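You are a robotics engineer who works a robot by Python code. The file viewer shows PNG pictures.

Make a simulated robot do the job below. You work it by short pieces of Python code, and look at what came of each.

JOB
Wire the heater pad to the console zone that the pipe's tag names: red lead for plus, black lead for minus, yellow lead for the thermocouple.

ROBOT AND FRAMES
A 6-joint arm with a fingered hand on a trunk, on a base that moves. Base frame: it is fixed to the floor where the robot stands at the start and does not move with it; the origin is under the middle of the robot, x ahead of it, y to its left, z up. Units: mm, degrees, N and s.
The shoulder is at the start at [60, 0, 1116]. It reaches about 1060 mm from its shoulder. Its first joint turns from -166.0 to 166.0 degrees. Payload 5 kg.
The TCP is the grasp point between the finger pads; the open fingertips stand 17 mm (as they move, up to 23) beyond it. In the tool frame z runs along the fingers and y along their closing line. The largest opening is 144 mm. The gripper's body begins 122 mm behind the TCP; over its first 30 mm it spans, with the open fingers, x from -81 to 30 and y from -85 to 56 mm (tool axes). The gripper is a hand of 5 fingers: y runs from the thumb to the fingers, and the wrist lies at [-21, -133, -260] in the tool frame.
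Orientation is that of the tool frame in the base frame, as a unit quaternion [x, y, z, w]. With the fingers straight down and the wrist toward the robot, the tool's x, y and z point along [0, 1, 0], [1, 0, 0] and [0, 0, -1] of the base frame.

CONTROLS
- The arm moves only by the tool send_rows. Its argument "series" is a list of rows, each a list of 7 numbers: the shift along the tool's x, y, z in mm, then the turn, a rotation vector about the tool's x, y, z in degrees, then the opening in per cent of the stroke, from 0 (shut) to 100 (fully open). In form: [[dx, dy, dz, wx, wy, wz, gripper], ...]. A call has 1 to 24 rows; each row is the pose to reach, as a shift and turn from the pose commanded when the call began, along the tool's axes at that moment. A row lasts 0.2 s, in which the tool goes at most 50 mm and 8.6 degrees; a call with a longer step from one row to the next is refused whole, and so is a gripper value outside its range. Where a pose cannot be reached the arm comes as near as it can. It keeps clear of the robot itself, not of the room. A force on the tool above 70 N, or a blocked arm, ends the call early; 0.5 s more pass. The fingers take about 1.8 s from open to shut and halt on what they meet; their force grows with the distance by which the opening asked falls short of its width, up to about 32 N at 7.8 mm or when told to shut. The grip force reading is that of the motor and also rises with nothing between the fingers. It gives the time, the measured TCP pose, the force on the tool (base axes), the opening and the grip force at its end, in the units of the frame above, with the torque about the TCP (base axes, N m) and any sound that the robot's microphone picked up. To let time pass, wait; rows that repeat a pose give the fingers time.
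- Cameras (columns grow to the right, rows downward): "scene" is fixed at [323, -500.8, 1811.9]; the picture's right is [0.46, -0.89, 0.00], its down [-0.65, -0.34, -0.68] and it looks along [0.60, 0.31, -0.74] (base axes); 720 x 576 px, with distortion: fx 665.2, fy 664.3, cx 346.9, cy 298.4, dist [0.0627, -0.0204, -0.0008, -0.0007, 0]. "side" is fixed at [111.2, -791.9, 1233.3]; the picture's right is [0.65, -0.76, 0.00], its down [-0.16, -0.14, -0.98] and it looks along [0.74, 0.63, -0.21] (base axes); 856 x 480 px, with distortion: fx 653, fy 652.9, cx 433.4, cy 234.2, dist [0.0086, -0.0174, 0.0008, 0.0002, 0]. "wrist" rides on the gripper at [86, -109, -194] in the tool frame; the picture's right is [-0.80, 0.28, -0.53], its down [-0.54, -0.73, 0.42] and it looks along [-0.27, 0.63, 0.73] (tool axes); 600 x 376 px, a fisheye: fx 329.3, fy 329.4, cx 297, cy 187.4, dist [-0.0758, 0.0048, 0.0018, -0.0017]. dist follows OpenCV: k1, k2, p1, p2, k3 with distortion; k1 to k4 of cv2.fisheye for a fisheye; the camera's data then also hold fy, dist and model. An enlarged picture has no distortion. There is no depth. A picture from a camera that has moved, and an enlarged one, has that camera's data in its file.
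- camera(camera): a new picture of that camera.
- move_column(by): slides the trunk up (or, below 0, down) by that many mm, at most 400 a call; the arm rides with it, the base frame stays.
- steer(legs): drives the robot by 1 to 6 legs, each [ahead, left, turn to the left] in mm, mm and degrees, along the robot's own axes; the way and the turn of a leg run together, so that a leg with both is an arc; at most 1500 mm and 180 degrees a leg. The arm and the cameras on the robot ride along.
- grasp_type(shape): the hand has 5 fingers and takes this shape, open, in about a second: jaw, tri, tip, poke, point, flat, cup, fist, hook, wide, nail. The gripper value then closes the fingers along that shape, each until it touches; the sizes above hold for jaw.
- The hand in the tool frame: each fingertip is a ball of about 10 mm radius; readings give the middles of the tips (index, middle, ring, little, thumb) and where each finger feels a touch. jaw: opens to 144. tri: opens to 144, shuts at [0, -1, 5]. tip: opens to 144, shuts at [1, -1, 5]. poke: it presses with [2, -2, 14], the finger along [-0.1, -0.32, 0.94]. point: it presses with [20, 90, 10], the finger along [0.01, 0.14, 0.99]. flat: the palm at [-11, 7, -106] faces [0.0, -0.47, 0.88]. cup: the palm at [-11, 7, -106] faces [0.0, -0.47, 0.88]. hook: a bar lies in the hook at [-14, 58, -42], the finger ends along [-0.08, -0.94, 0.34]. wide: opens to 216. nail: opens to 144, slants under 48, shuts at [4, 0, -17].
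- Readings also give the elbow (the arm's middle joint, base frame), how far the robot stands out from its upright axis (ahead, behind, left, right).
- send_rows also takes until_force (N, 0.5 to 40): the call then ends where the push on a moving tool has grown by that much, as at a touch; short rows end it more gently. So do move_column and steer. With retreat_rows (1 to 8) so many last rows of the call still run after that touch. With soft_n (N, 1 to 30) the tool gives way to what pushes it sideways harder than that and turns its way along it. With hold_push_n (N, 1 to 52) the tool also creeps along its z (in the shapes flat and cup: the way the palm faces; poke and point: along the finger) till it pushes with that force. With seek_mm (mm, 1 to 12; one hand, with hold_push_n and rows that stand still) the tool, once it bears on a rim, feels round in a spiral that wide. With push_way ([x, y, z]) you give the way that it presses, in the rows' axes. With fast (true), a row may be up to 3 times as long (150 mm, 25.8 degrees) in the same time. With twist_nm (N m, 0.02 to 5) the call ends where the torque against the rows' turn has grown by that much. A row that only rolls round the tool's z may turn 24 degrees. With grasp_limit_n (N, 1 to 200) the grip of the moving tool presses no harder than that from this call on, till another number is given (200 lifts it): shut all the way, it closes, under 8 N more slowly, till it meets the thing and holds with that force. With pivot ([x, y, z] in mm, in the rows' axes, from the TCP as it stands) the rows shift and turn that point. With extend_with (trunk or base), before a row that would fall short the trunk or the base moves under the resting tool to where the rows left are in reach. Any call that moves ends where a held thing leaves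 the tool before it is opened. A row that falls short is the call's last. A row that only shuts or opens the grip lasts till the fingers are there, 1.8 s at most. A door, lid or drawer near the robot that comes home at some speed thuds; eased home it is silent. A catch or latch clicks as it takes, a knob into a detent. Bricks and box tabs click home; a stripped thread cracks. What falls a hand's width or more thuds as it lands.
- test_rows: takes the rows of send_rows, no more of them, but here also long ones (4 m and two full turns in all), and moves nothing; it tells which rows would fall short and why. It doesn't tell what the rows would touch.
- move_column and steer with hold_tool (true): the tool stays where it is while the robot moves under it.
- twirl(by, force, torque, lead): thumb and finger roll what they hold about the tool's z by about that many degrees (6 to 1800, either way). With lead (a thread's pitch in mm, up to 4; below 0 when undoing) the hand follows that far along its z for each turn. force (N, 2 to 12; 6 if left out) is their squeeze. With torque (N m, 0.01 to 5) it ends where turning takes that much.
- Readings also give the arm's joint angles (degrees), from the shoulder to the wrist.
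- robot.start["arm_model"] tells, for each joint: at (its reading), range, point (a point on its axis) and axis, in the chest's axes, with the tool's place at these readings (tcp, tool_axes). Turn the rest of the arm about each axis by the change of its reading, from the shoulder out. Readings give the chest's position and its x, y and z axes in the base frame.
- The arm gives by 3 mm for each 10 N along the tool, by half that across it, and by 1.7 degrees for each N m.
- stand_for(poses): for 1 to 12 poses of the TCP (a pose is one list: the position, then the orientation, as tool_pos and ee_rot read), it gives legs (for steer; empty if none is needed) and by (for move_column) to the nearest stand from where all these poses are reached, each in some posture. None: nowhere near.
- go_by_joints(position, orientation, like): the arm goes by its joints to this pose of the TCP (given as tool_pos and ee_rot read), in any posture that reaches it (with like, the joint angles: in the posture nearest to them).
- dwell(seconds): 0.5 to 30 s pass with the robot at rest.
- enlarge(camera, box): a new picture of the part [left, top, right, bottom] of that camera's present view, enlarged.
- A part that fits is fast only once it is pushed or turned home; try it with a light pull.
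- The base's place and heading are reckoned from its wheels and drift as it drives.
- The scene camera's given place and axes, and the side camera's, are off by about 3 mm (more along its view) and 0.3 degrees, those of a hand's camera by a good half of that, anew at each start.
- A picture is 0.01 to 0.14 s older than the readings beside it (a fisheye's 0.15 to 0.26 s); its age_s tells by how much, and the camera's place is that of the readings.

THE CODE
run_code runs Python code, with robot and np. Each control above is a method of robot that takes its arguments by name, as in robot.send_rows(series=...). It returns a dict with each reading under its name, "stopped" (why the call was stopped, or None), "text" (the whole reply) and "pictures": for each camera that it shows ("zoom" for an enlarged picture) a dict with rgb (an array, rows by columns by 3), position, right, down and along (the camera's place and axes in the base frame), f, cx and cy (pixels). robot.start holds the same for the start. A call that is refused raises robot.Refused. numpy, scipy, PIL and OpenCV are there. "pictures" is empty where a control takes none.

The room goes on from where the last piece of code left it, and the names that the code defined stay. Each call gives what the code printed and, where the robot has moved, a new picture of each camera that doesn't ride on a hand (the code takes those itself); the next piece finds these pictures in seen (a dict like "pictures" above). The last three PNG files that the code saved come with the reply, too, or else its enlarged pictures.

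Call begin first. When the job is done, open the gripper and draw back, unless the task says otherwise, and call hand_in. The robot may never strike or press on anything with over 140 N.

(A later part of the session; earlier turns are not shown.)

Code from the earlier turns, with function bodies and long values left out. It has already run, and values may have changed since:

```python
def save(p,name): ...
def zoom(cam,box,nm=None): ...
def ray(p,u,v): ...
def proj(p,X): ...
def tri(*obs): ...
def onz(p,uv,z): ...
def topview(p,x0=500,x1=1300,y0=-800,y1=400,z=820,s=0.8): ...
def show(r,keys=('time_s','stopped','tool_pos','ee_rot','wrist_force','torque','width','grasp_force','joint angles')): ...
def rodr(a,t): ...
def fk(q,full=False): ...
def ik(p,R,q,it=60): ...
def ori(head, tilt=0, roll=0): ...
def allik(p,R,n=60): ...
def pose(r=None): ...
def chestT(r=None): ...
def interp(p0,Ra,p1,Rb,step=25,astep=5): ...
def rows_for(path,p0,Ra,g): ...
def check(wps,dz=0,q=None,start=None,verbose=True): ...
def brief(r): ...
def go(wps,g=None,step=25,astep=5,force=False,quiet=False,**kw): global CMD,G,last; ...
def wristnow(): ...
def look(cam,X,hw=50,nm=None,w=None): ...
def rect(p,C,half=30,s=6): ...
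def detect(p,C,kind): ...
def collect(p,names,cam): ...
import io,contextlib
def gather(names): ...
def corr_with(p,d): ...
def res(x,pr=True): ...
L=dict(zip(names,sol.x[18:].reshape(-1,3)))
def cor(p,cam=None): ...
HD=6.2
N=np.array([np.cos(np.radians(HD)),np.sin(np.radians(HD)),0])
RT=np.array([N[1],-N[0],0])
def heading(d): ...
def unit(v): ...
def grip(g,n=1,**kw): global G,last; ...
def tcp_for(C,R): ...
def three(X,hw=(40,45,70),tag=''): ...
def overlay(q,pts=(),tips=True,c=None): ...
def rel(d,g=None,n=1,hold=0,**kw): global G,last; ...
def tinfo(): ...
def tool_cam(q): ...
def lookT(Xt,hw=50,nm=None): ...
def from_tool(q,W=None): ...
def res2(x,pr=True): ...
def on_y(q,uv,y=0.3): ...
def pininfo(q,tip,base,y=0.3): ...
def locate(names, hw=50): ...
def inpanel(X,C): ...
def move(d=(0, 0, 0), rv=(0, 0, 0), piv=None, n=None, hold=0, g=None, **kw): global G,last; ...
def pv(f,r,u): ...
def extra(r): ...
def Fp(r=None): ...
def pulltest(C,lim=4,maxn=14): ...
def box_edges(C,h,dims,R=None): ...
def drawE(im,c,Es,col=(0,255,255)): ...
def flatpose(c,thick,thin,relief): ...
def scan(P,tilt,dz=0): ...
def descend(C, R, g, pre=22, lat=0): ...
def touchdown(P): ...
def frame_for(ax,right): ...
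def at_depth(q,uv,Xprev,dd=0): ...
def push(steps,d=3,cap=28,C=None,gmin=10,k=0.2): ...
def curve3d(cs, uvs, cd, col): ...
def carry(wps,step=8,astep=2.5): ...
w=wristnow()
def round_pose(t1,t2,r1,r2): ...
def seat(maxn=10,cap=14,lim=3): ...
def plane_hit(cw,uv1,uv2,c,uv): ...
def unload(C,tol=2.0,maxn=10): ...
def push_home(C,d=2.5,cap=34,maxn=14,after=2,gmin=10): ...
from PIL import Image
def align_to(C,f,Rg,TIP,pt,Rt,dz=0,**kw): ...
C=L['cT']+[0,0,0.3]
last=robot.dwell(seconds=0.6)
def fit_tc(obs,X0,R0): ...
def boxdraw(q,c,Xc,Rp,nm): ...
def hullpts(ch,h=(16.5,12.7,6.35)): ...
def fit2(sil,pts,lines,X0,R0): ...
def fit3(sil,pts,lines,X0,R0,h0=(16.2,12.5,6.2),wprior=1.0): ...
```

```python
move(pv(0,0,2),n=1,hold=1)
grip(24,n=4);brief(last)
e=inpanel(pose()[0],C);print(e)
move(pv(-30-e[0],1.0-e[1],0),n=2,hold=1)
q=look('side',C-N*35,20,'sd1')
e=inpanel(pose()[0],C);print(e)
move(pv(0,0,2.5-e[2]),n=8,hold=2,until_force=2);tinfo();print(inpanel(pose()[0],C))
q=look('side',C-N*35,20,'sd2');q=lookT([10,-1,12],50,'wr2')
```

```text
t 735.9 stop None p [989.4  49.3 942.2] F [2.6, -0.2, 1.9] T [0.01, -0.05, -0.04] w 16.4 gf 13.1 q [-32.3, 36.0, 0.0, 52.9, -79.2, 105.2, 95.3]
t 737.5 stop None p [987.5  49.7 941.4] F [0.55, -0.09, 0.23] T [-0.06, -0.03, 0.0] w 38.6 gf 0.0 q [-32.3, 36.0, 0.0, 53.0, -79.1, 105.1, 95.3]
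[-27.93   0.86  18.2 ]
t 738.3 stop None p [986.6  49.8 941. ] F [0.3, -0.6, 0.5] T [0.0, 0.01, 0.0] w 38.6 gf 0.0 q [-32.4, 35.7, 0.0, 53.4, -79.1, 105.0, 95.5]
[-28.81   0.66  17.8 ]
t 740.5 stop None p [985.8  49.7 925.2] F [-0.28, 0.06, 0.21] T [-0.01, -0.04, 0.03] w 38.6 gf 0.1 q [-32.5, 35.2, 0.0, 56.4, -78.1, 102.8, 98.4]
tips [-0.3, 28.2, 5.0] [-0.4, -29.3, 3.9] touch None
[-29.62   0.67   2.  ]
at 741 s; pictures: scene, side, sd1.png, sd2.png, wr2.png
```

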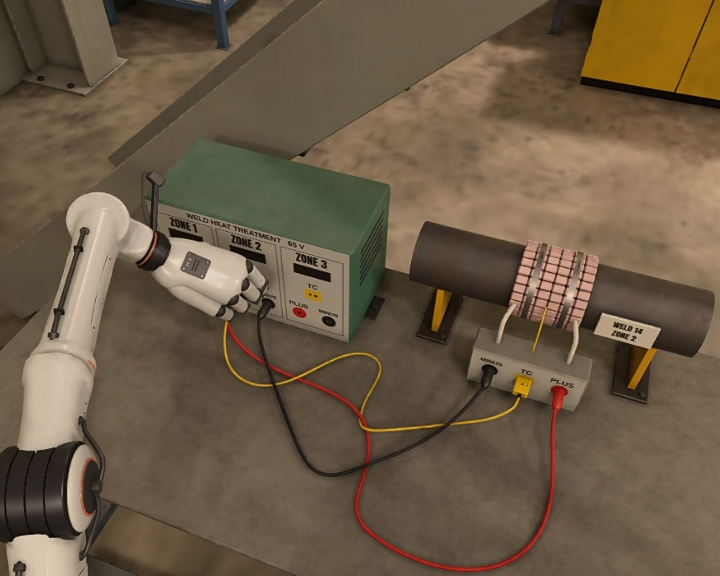

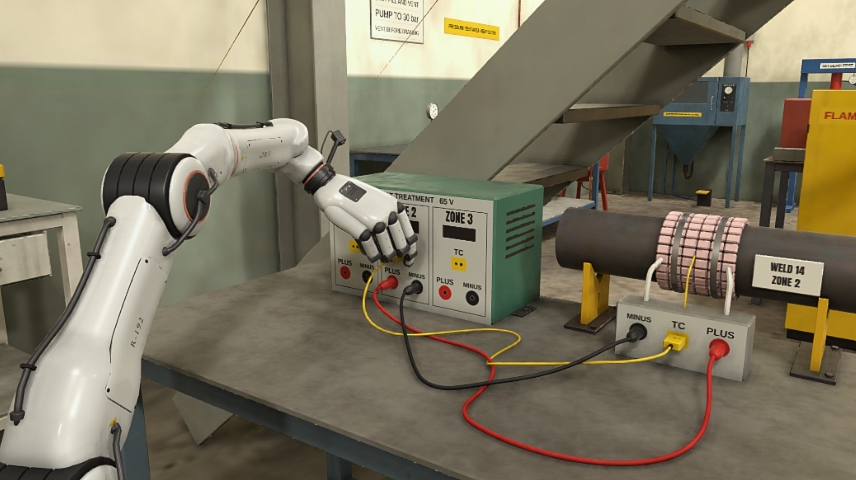

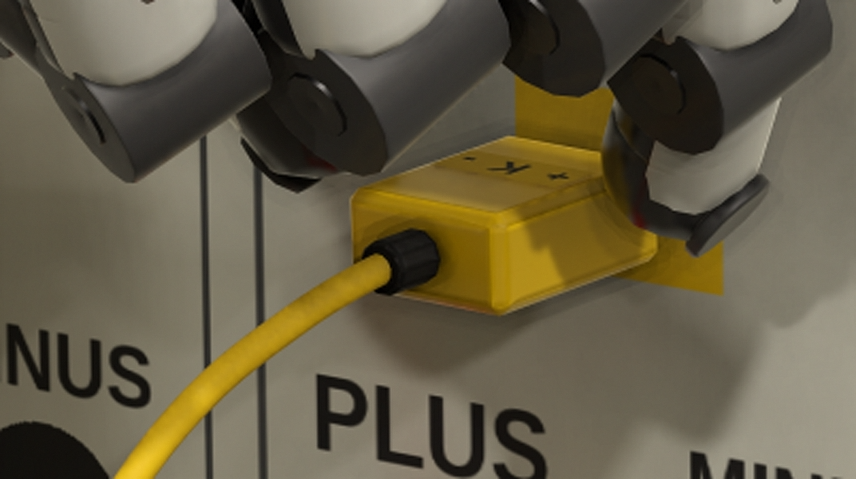

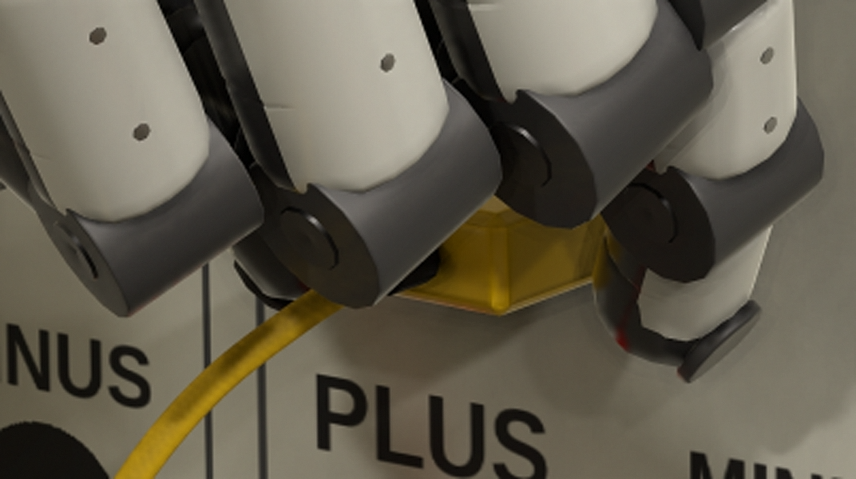

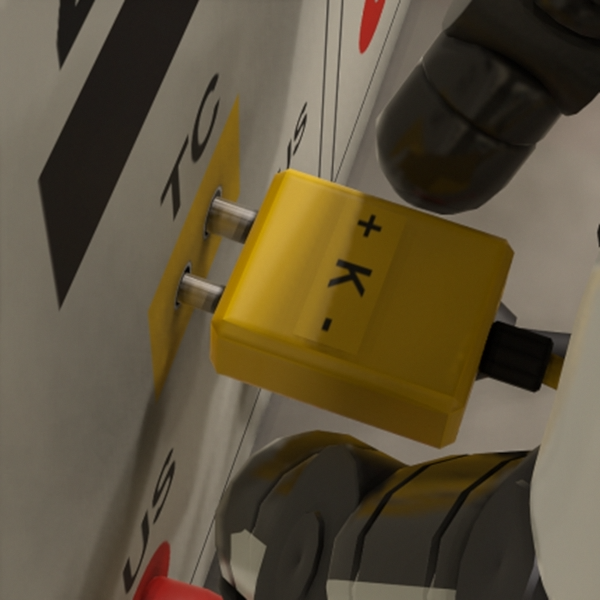

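```python
grip(0,n=5,grasp_limit_n=26);last=robot.dwell(seconds=0.5);brief(last);tinfo();print(inpanel(pose()[0],C),Fp())
s=push_home(C,d=1.8,cap=22,maxn=12,after=2,gmin=8);print('snap',s);tinfo()
q=look('side',C-N*35,20,'sd2');q=lookT([10,-1,12],50,'wr2')
```

```text
t 743.3 stop None p [985.9  49.6 925.1] F [-0.29, -0.08, -0.03] T [0.0, 0.03, 0.01] w 23.1 gf 25.4 q [-32.5, 35.2, 0.0, 56.3, -78.2, 102.8, 98.4]
tips [2.0, 19.0, 5.3] [-0.7, -20.8, 3.6] touch [[0.0, 12.0, 4.6], None, None, None, [-0.2, -12.8, 2.7]]
[-29.53   0.78   1.9 ] [-0.3   0.05 -0.03]
[-29.26   1.02   1.7 ] F [-1.49 -0.88 -0.15] gf 25.5 w 23.1 None
[-28.03   0.85   2.5 ] F [-5.08  0.54  0.19] gf 26.4 w 23.1 None
[-25.76   0.29   2.5 ] F [-9.4   1.3  -0.27] gf 25.3 w 22.7 None
[-23.25   0.36   2.8 ] F [-7.76  0.03  0.17] gf 25.8 w 22.7 None
[-21.94   0.3    2.3 ] F [-8.42 -0.43  0.44] gf 25.7 w 22.7 None
   >> heard: snap
[-21.91   0.1    2.6 ] F [-9.07 -0.94 -0.56] gf 26.2 w 22.7 None
[-21.47   0.65   3.6 ] F [-15.57  -0.84  -0.14] gf 26.2 w 22.7 None
snap True
tips [2.0, 19.0, 5.3] [-0.7, -20.2, 3.1] touch [[1.3, 13.3, 4.9], None, None, None, [-0.6, -11.7, 3.2]]
at 751 s; pictures: scene, side, sd2.png, wr2.png
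```

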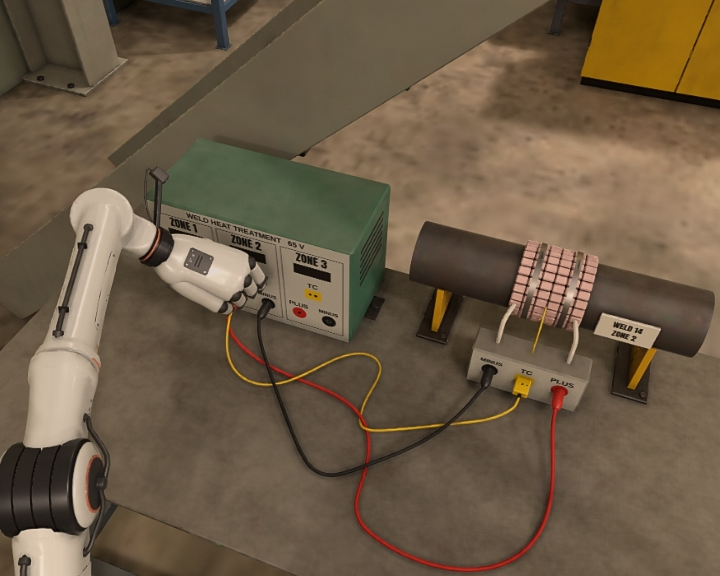

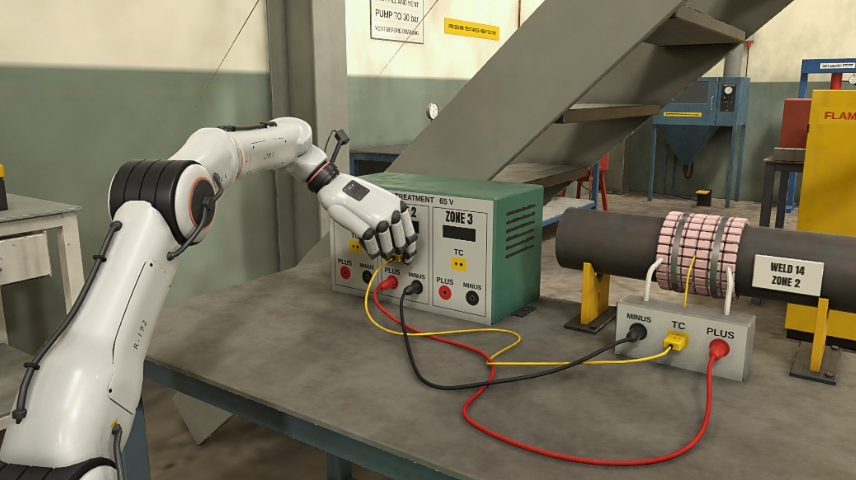

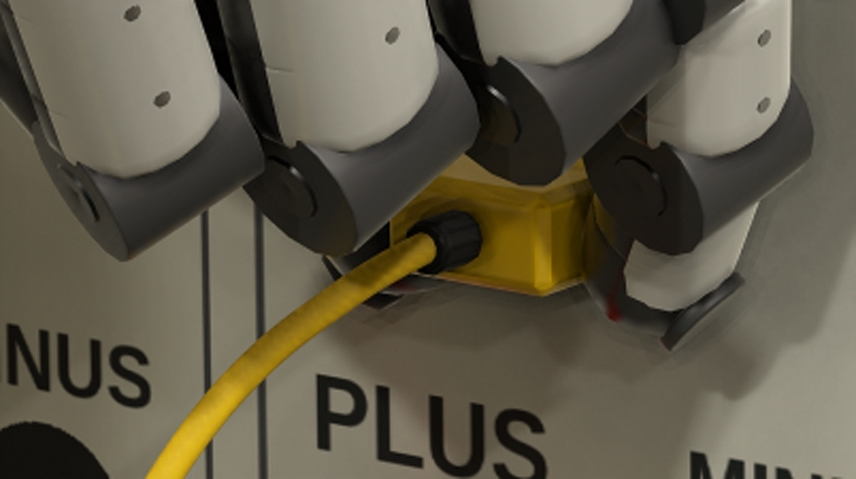

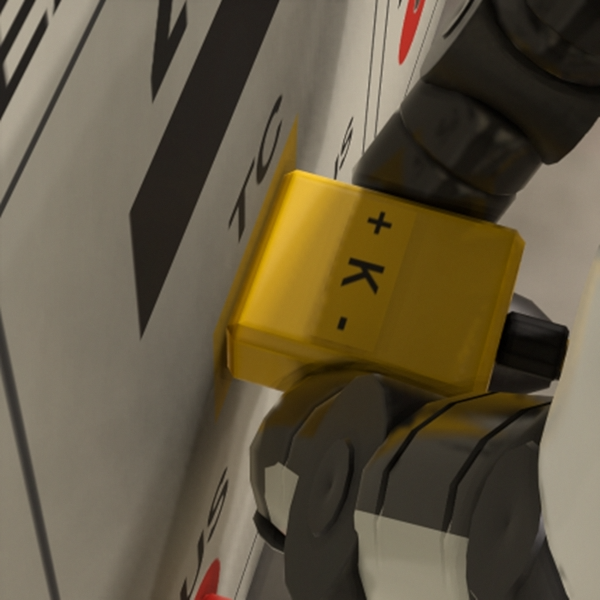

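```python
unload(C,tol=2.0)
for k in range(5):
    with contextlib.redirect_stdout(io.StringIO()): move(pv(-0.8,0,0),n=2,hold=2)
    print(inpanel(pose()[0],C),Fp());extra(last)
    if Fp()[0]>2.2: break
q=lookT([10,-1,12],50,'wr1')
for k in range(6):
    with contextlib.redirect_stdout(io.StringIO()): move(pv(1.5,0,0),n=2,hold=2)
    print(inpanel(pose()[0],C),Fp());extra(last)
    if Fp()[0]<-7: break
unload(C,tol=2.0)
grip(24,n=4);brief(last)
move(pv(-8,0,35),n=8);move(pv(-80,0,30),n=6)
q=look('side',C-N*25+[0,0,-25],50,'sd2');look('scene',C-N*25+[0,0,-25],45,'sc');
```

```text
unloaded [-22.81  -0.9    3.  ] [-1.77 -2.09 -0.84]
[-22.89  -1.11   2.9 ] [-1.67 -0.46 -0.8 ]
[-24.77   0.5    2.2 ] [ 0.72 -0.01  0.14]
[-24.74   0.2    2.8 ] [ 4.46 -1.61  0.89]
[-24.34   0.24   2.8 ] [-0.06 -1.61  1.31]
[-24.3    0.75   3.3 ] [-3.41 -1.56  0.36]
[-23.15  -0.53   2.4 ] [-7.41 -1.22  0.33]
unloaded [-22.91   0.9    2.6 ] [ 1.31 -2.7   1.46]
t 762.9 stop None p [991.5  48.9 924.9] F [0.36, 0.67, 0.5] T [0.01, 0.01, 0.01] w 37.3 gf 0.1 q [-32.1, 36.3, 0.0, 54.8, -78.2, 102.9, 97.7]
t 765.0 stop None p [984.9  48.9 961.6] F [-0.7, -0.1, -1.4] T [0.04, -0.04, -0.02] w 37.3 gf 0.0 q [-32.4, 35.8, 0.0, 50.4, -80.3, 107.9, 92.1]
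t 766.5 stop None p [904.2  37.9 991.9] F [-0.3, 0.1, 0.8] T [0.01, 0.01, 0.01] w 37.3 gf 0.0 q [-35.9, 21.0, 0.0, 68.5, -80.7, 107.9, 96.9]
at 767 s; pictures: scene, side, wr1.png, sd2.png, sc.png
```

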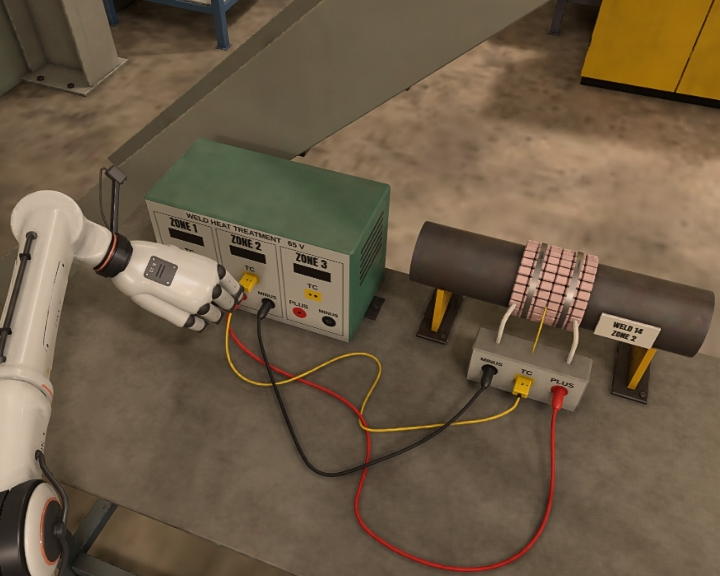

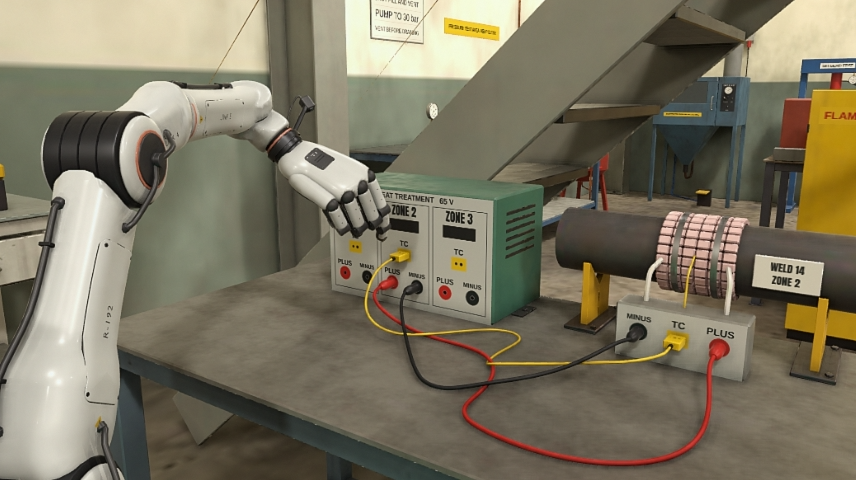

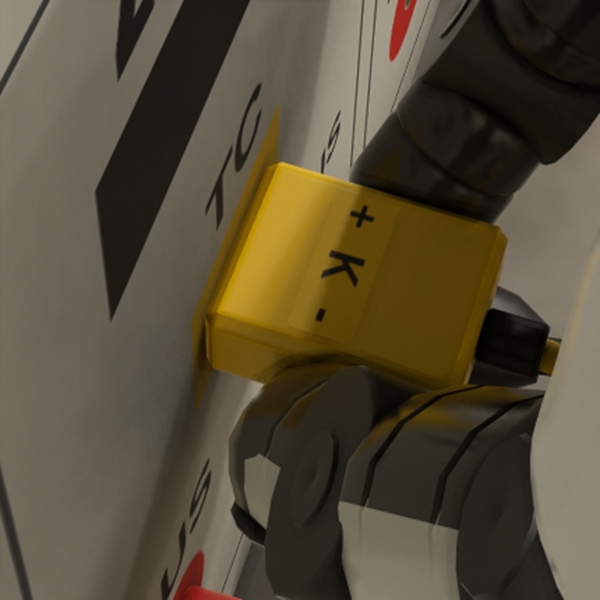

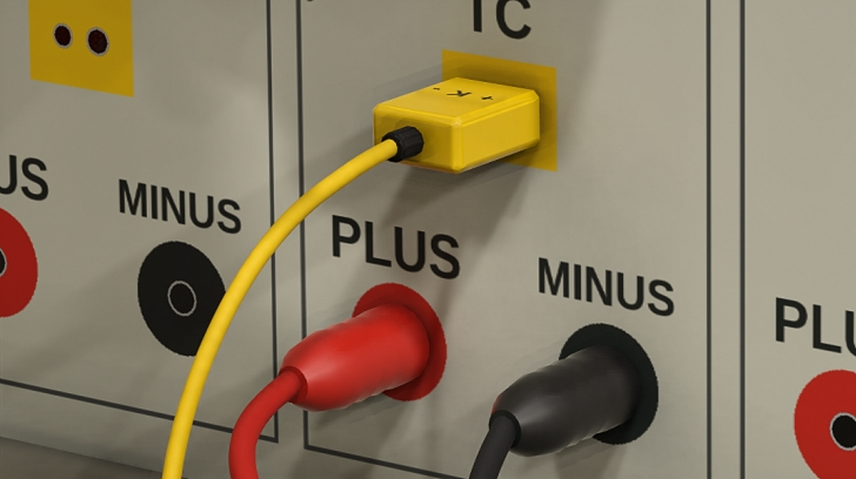

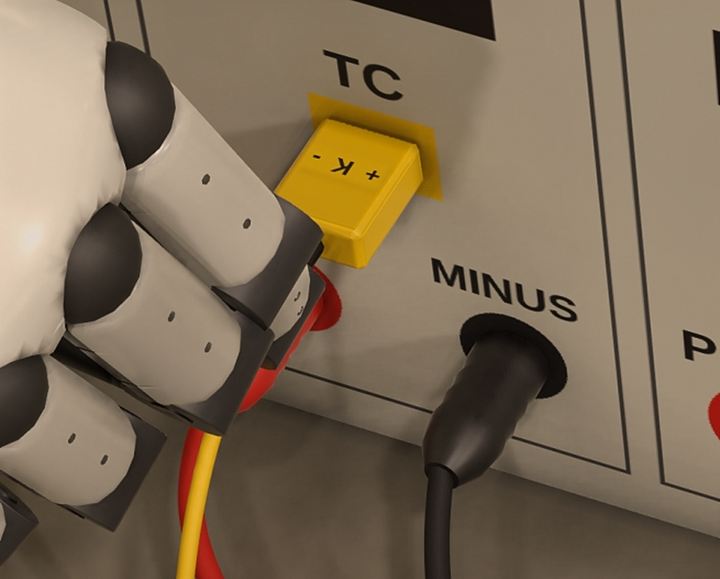

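```python
Cp=L['pT']
Pv=Cp-N*58+RT*50+[0,0,80]
wps=[((880,-100,1000),ori(HD,25)),((930,-400,990),ori(HD,14)),(Pv+pv(-30,0,20),ori(HD,10)),(Pv,ori(HD,10))]
print(check(wps))
go(wps[:3],until_force=None) if False else go(wps[:3])
go(wps[3:],step=8,until_force=4)
w=wristnow();print(inpanel(w['position'],Cp))
look('wrist',Cp-N*10,25,'wrT',w=w);look('wrist',L['pM']-N*10,25,'wrM',w=w);Image.fromarray(w['rgb']).save('wfull.png')
```

```text
[ 880. -100. 1000.] [-22.87   7.26   0.    83.65 -72.24  96.52  89.84] smin 82 maxstep 3 True
   [ 930. -400.  990.] [ 10.55  19.46   0.    66.45 -57.93  85.88  56.95] smin 79 maxstep 2 True
   [ 990.79 -522.92  962.8 ] [ 19.53  47.61   0.    25.41 -59.05  98.36  35.07] smin 23 maxstep 11 True
   [1020.61 -519.68  942.8 ] [ 18.44  58.84   0.     8.7  -61.86 105.25  30.42] smin 5 maxstep 17 False
(False, np.float64(5.338928584030633), array([ 18.44,  58.84,   0.  ,   8.7 , -61.86, 105.25,  30.42]))
t 773.1 stop None p [ 991.9 -523.1  963. ] F [0.0, 0.7, 1.3] T [-0.04, -0.01, 0.02] w 37.3 gf 0.0 q [19.5, 47.0, 0.0, 26.4, -58.6, 97.8, 35.5]
   [1020.61 -519.68  942.8 ] [ 18.33  52.31   0.    20.54 -59.26  98.79  36.04] smin 0 maxstep 15 False
Traceback (most recent call last):
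  File "code149", line 6, in <module>
    go(wps[3:],step=8,until_force=4)
    ~~^^^^^^^^^^^^^^^^^^^^^^^^^^^^^^
  File "code10", line 34, in go
    check(wps);raise Exception('path bad')
               ^^^^^^^^^^^^^^^^^^^^^^^^^^^
Exception: path bad
at 773 s; pictures: scene, side
```

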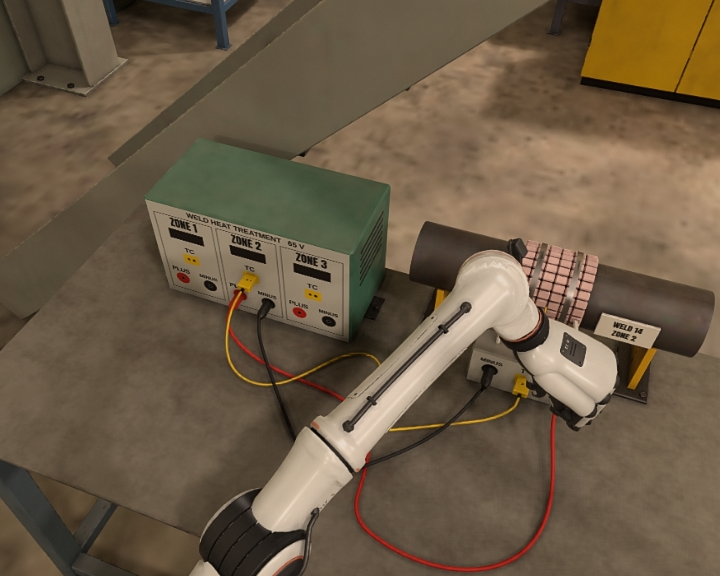

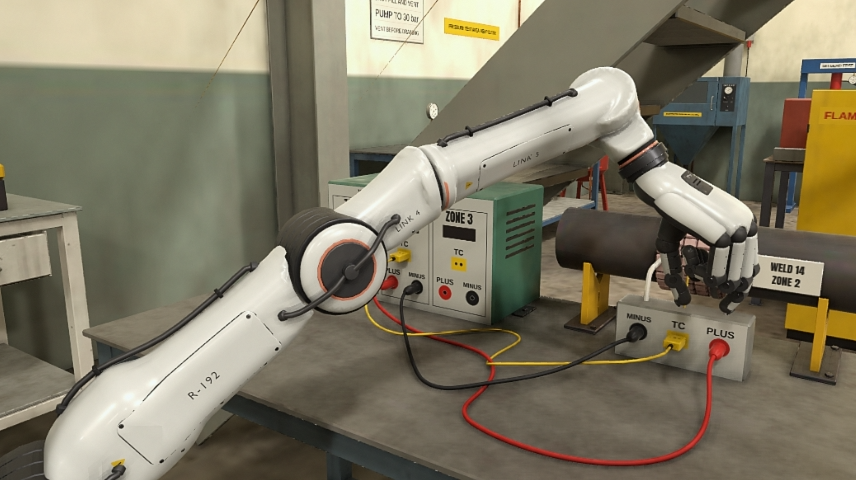

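```python
w=wristnow();print(inpanel(w['position'],Cp))
look('wrist',Cp-N*10,25,'wrT',w=w);look('wrist',L['pM']-N*10,25,'wrM',w=w);Image.fromarray(w['rgb']).save('wfull.png')
```

```text
[-35.33 -56.95 305.7 ]
at 773 s; pictures: wrT.png, wrM.png, wfull.png
```

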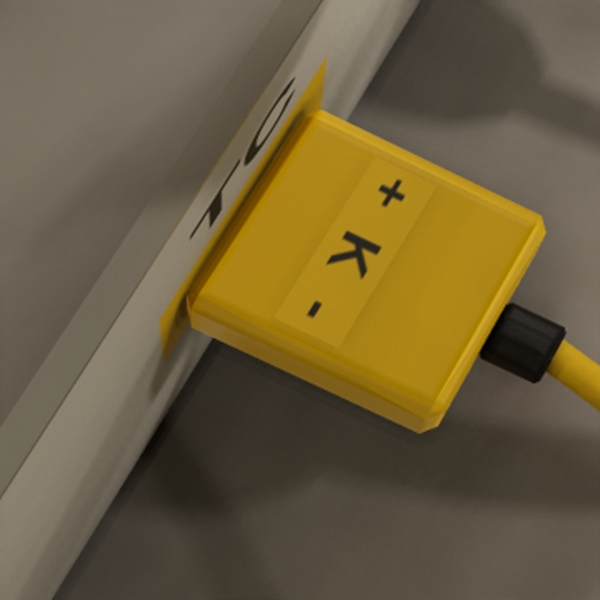

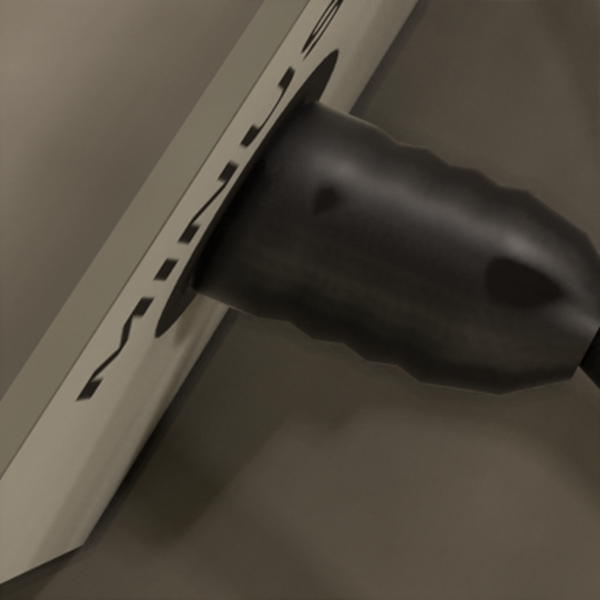

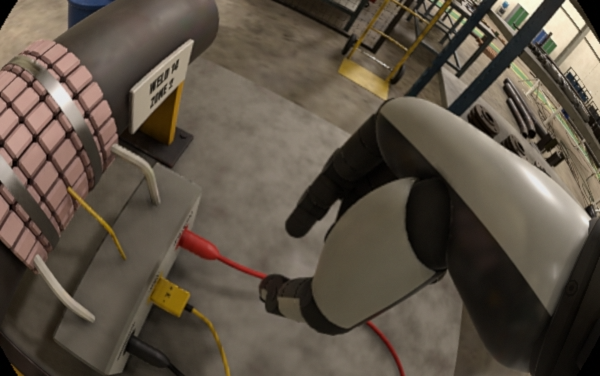

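```python
Rq=ori(HD,30)
go([(Cp+pv(-70,10,85),ori(HD,24)),(Cp+pv(-26,1.5,45),Rq)],g=22,step=12,astep=3)
last=robot.dwell(seconds=0.5)
e=inpanel(pose()[0],Cp);print(e)
move(pv(-24.5-e[0],1.8-e[1],22-e[2]),n=6,hold=2,until_force=2);print(inpanel(pose()[0],Cp));tinfo()
q=look('side',Cp-N*25,45,'sd2');q=lookT([10,-1,20],70,'wr2')
Image.fromarray(overlay(q,[Cp+pv(-16,0,6.4),Cp+pv(-32,-12,6.4),Cp+pv(-32,12,6.4)])).save('wr2.png')
```

```text
t 775.8 stop None p [1048.  -467.8  905.5] F [1.1, 0.2, 0.2] T [-0.01, 0.03, 0.0] w 31.6 gf 0.0 q [15.9, 31.6, 0.0, 64.8, -48.5, 56.2, 77.8]
[-24.48   1.56  43.3 ]
t 778.9 stop None p [1047.3 -468.2  885.6] F [-0.19, 0.13, -0.07] T [-0.02, -0.01, 0.01] w 31.6 gf 0.0 q [16.1, 31.7, 0.0, 67.5, -48.9, 53.2, 80.7]
[-25.91   1.71  22.8 ]
tips [-0.4, 25.3, 4.8] [0.0, -26.6, 4.5] touch None
at 779 s; pictures: scene, side, sd2.png, wr2.png
```

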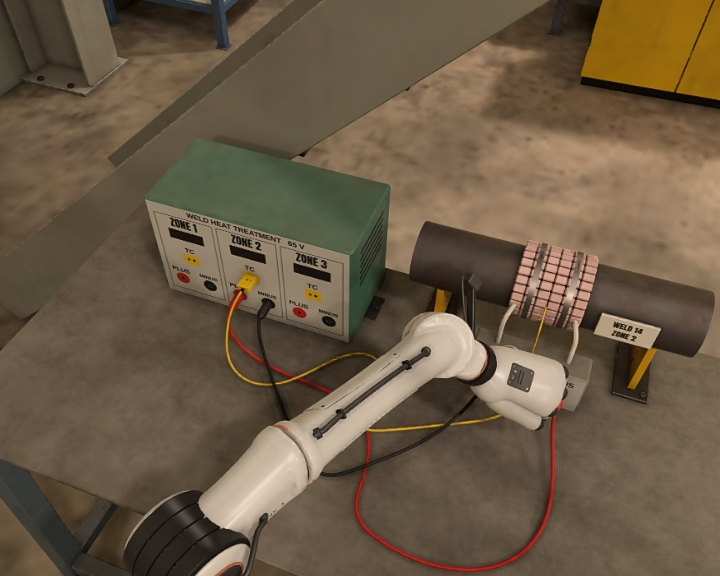

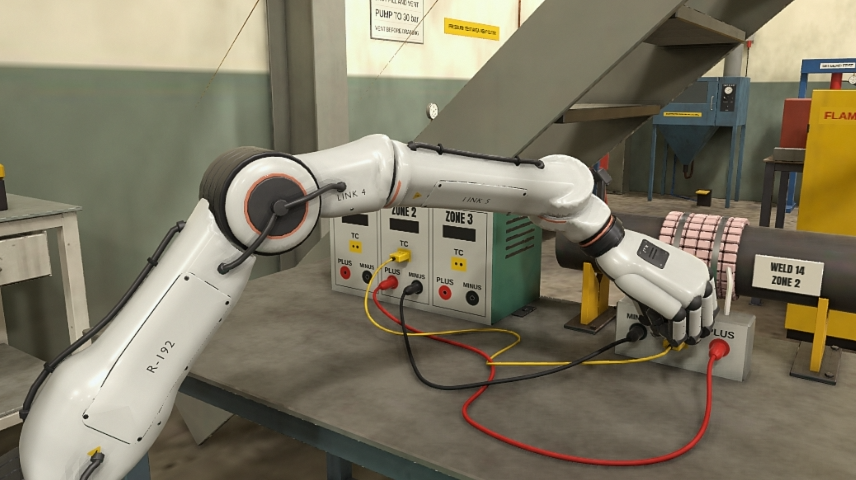

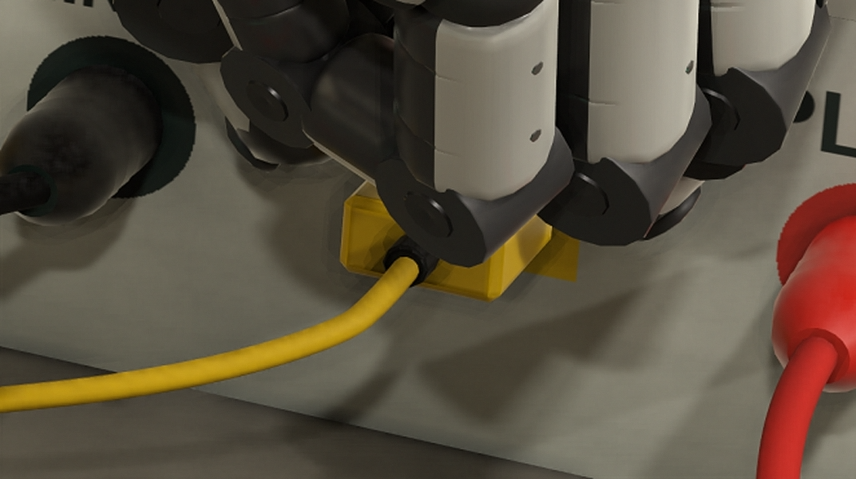

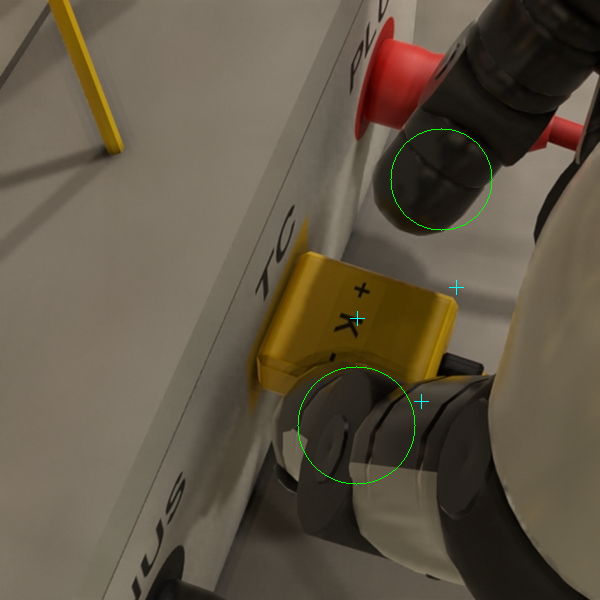

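```python
C=Cp
move(pv(0,-1,-20),n=10,hold=2,until_force=2.5);tinfo();print(inpanel(pose()[0],C))
if not last['stopped']:
    grip(0,n=5,grasp_limit_n=24);last=robot.dwell(seconds=0.5);brief(last);tinfo();print(inpanel(pose()[0],C),Fp())
    for k in range(4):
        with contextlib.redirect_stdout(io.StringIO()): move(pv(-0.8,0,0),n=2,hold=2)
        print(inpanel(pose()[0],C),Fp());extra(last)
        if Fp()[0]>2.2: break
    q=lookT([10,-1,12],50,'wr1')
    for k in range(8):
        with contextlib.redirect_stdout(io.StringIO()): move(pv(1.5,0,0),n=2,hold=2)
        print(inpanel(pose()[0],C),Fp(),last['grasp_force']);extra(last)
        if Fp()[0]<-12 or last['grasp_force']<8: break
    q=lookT([10,-1,12],50,'wr2')
q=look('side',Cp-N*25,45,'sd2')
```

```text
t 781.4 stop None p [1047.2 -466.5  865.7] F [-0.07, 0.05, -0.44] T [-0.01, 0.01, -0.02] w 31.6 gf 0.1 q [16.0, 31.8, 0.0, 70.2, -49.8, 50.6, 83.8]
tips [-0.4, 25.3, 4.8] [0.0, -26.6, 4.5] touch None
[-25.82   0.01   2.9 ]
t 783.8 stop None p [1047.4 -467.   865.5] F [0.68, -0.28, -0.04] T [-0.01, 0.06, 0.01] w 21.5 gf 23.5 q [16.1, 31.8, 0.0, 70.1, -49.7, 50.6, 83.7]
tips [0.9, 17.8, 4.7] [-0.7, -21.6, 3.9] touch [[1.1, 11.2, 4.8], None, None, None, [0.2, -13.2, 3.3]]
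[-25.68   0.53   2.7 ] [ 0.65  0.35 -0.04]
[-25.68   0.53   2.6 ] [ 0.75 -0.3  -0.19]
[-25.57   0.44   2.3 ] [ 1.96 -1.38  0.49]
[-25.96   0.29   2.4 ] [ 5.2  -0.65 -0.52]
[-25.57   0.44   2.2 ] [ 1.6  -1.78 -0.44] 24.0
[-25.18   0.58   2.4 ] [-1.79 -2.26  0.11] 23.6
[-25.95   2.11   2.8 ] [-4.26 -1.27 -0.06] 24.2
[-24.66   3.15   2.  ] [-8.22 -2.    0.76] 24.0
[-24.35   3.08   2.1 ] [-11.41  -2.07   0.83] 24.2
[-24.66   3.15   2.  ] [-16.81  -3.41   0.04] 24.0
at 792 s; pictures: scene, side, wr1.png, wr2.png, sd2.png
```

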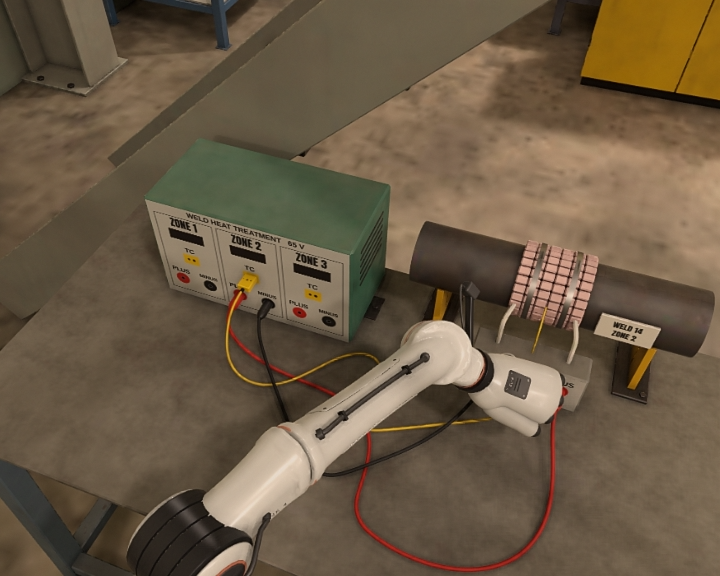

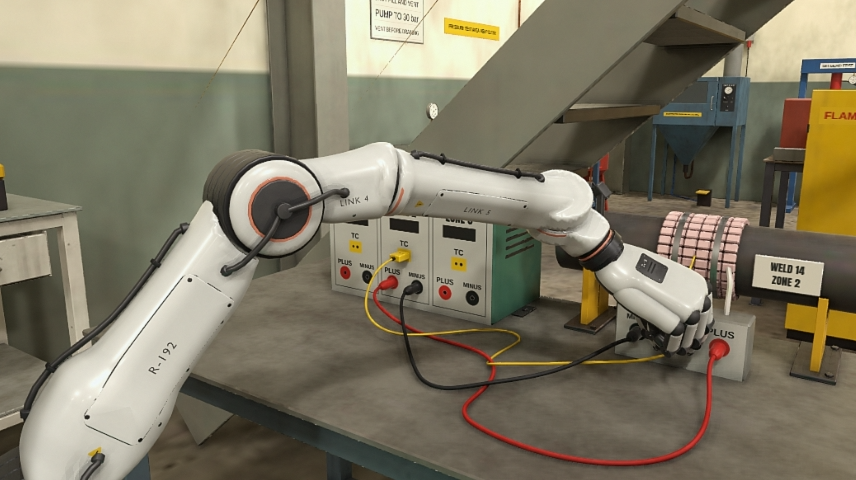

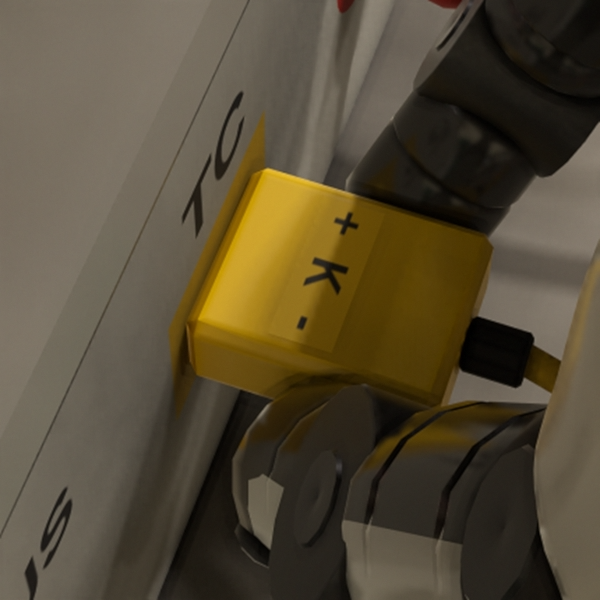

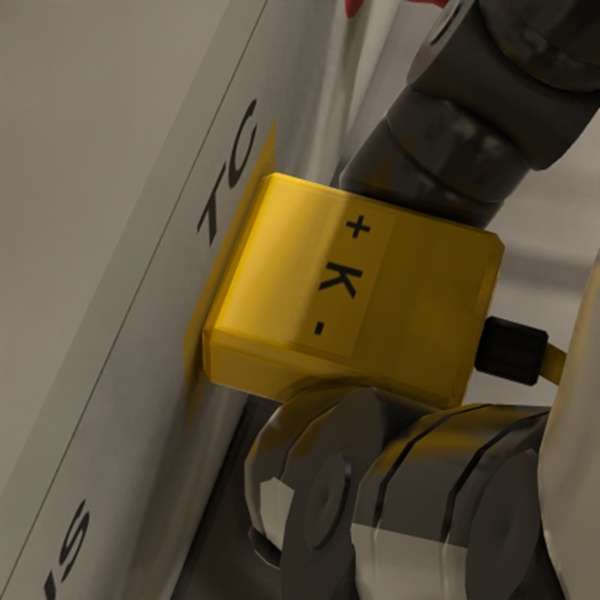

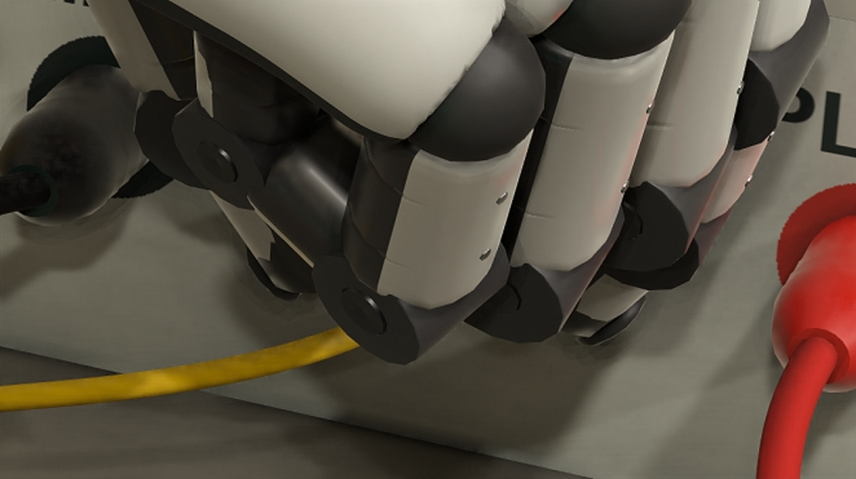

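```python
unload(C,tol=2.0)
grip(22,n=4);brief(last)
move(pv(-5,0,45),n=10);move(pv(-80,0,50),n=6)
go([((800,-200,1080),ori(15,25)),((700,150,1120),ori(40,20))])
grip(100,n=6,grasp_limit_n=200)
last=robot.dwell(seconds=3);brief(last);extra(last)
look('side',L['cT']-N*25+[0,0,-20],70,'sdC');look('side',L['pT']-N*20+[0,0,20],95,'sdP')
look('scene',(1120,-570,960),60,'tag');
```

```text
unloaded [-26.36   1.26   1.7 ] [-0.73 -1.85  0.24]
t 796.6 stop None p [1046.8 -468.1  864.3] F [0.09, 0.34, 0.06] T [0.01, 0.0, 0.02] w 31.4 gf 0.0 q [16.0, 31.8, 0.0, 70.4, -50.4, 50.4, 84.5]
t 798.9 stop None p [1042.4 -468.4  910.4] F [-0.3, -0.1, -0.1] T [0.0, -0.03, 0.01] w 31.4 gf 0.0 q [16.1, 30.2, 0.0, 66.5, -48.7, 55.6, 78.3]
t 800.6 stop None p [ 961.3 -478.3  959.8] F [1.1, -0.7, -0.2] T [0.02, 0.04, 0.02] w 31.4 gf 0.2 q [19.4, 16.7, 0.0, 79.0, -45.6, 54.6, 74.1]
t 807.9 stop None p [ 698.9  149.2 1119.9] F [-0.2, 1.0, -0.4] T [-0.02, 0.02, 0.01] w 31.4 gf 0.1 q [-54.8, 2.3, 0.0, 70.5, -81.1, 119.7, 62.0]
t 817.2 stop None p [ 699.   149.3 1119.9] F [0.03, -0.01, -0.14] T [-0.01, 0.01, 0.02] w 130.6 gf 0.1 q [-54.8, 2.3, 0.0, 70.5, -81.2, 119.7, 62.0]
at 818 s; pictures: scene, side, sdC.png, sdP.png, tag.png
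```

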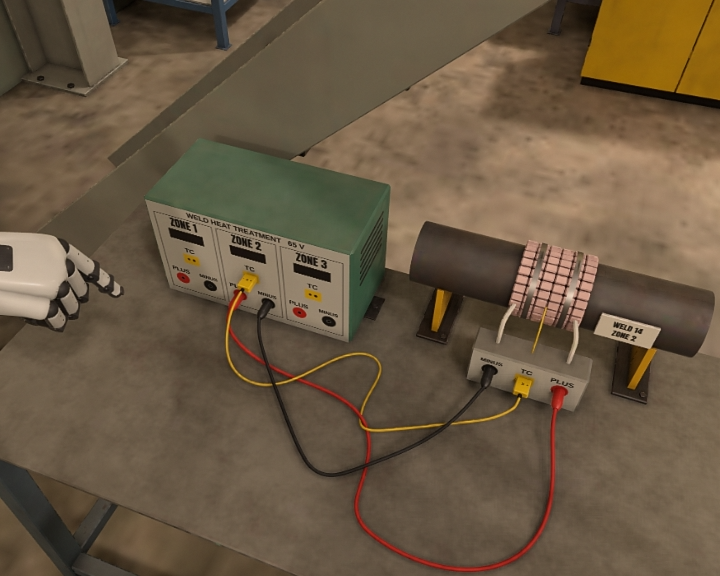

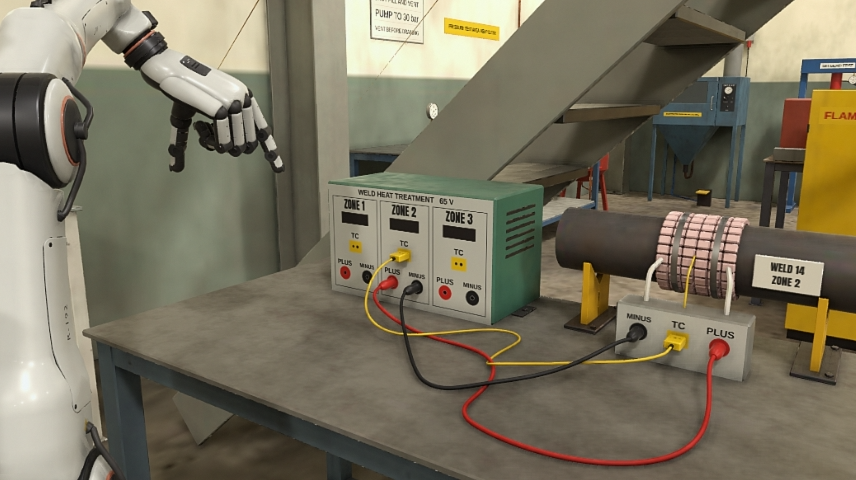

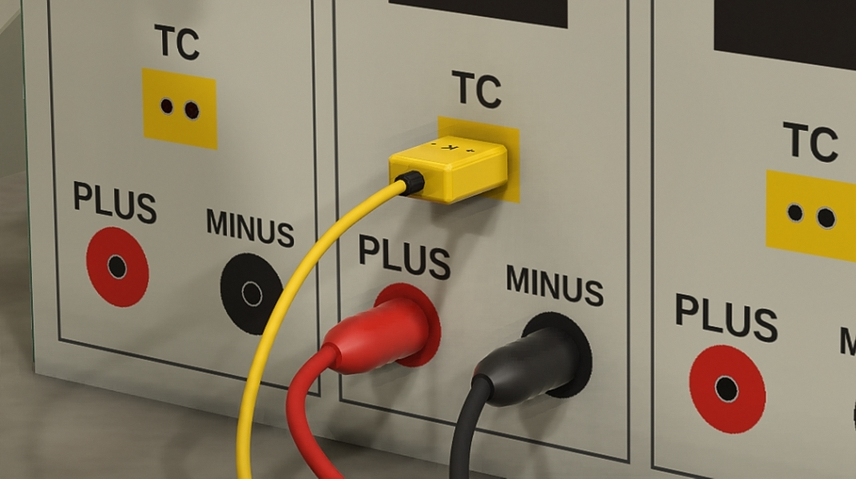

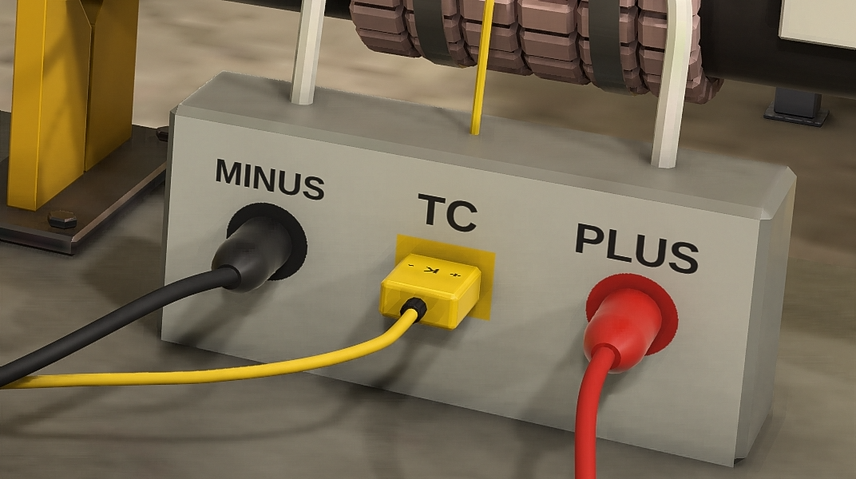

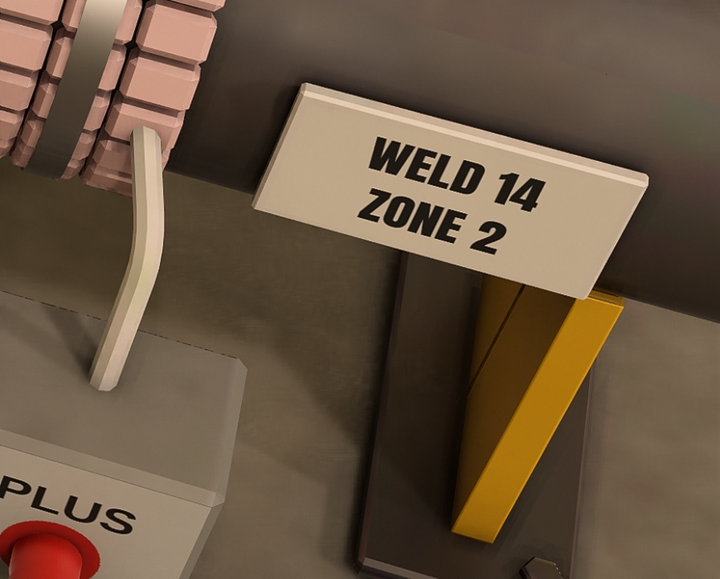

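Request:
hand_in()

```text
Handed in.
```

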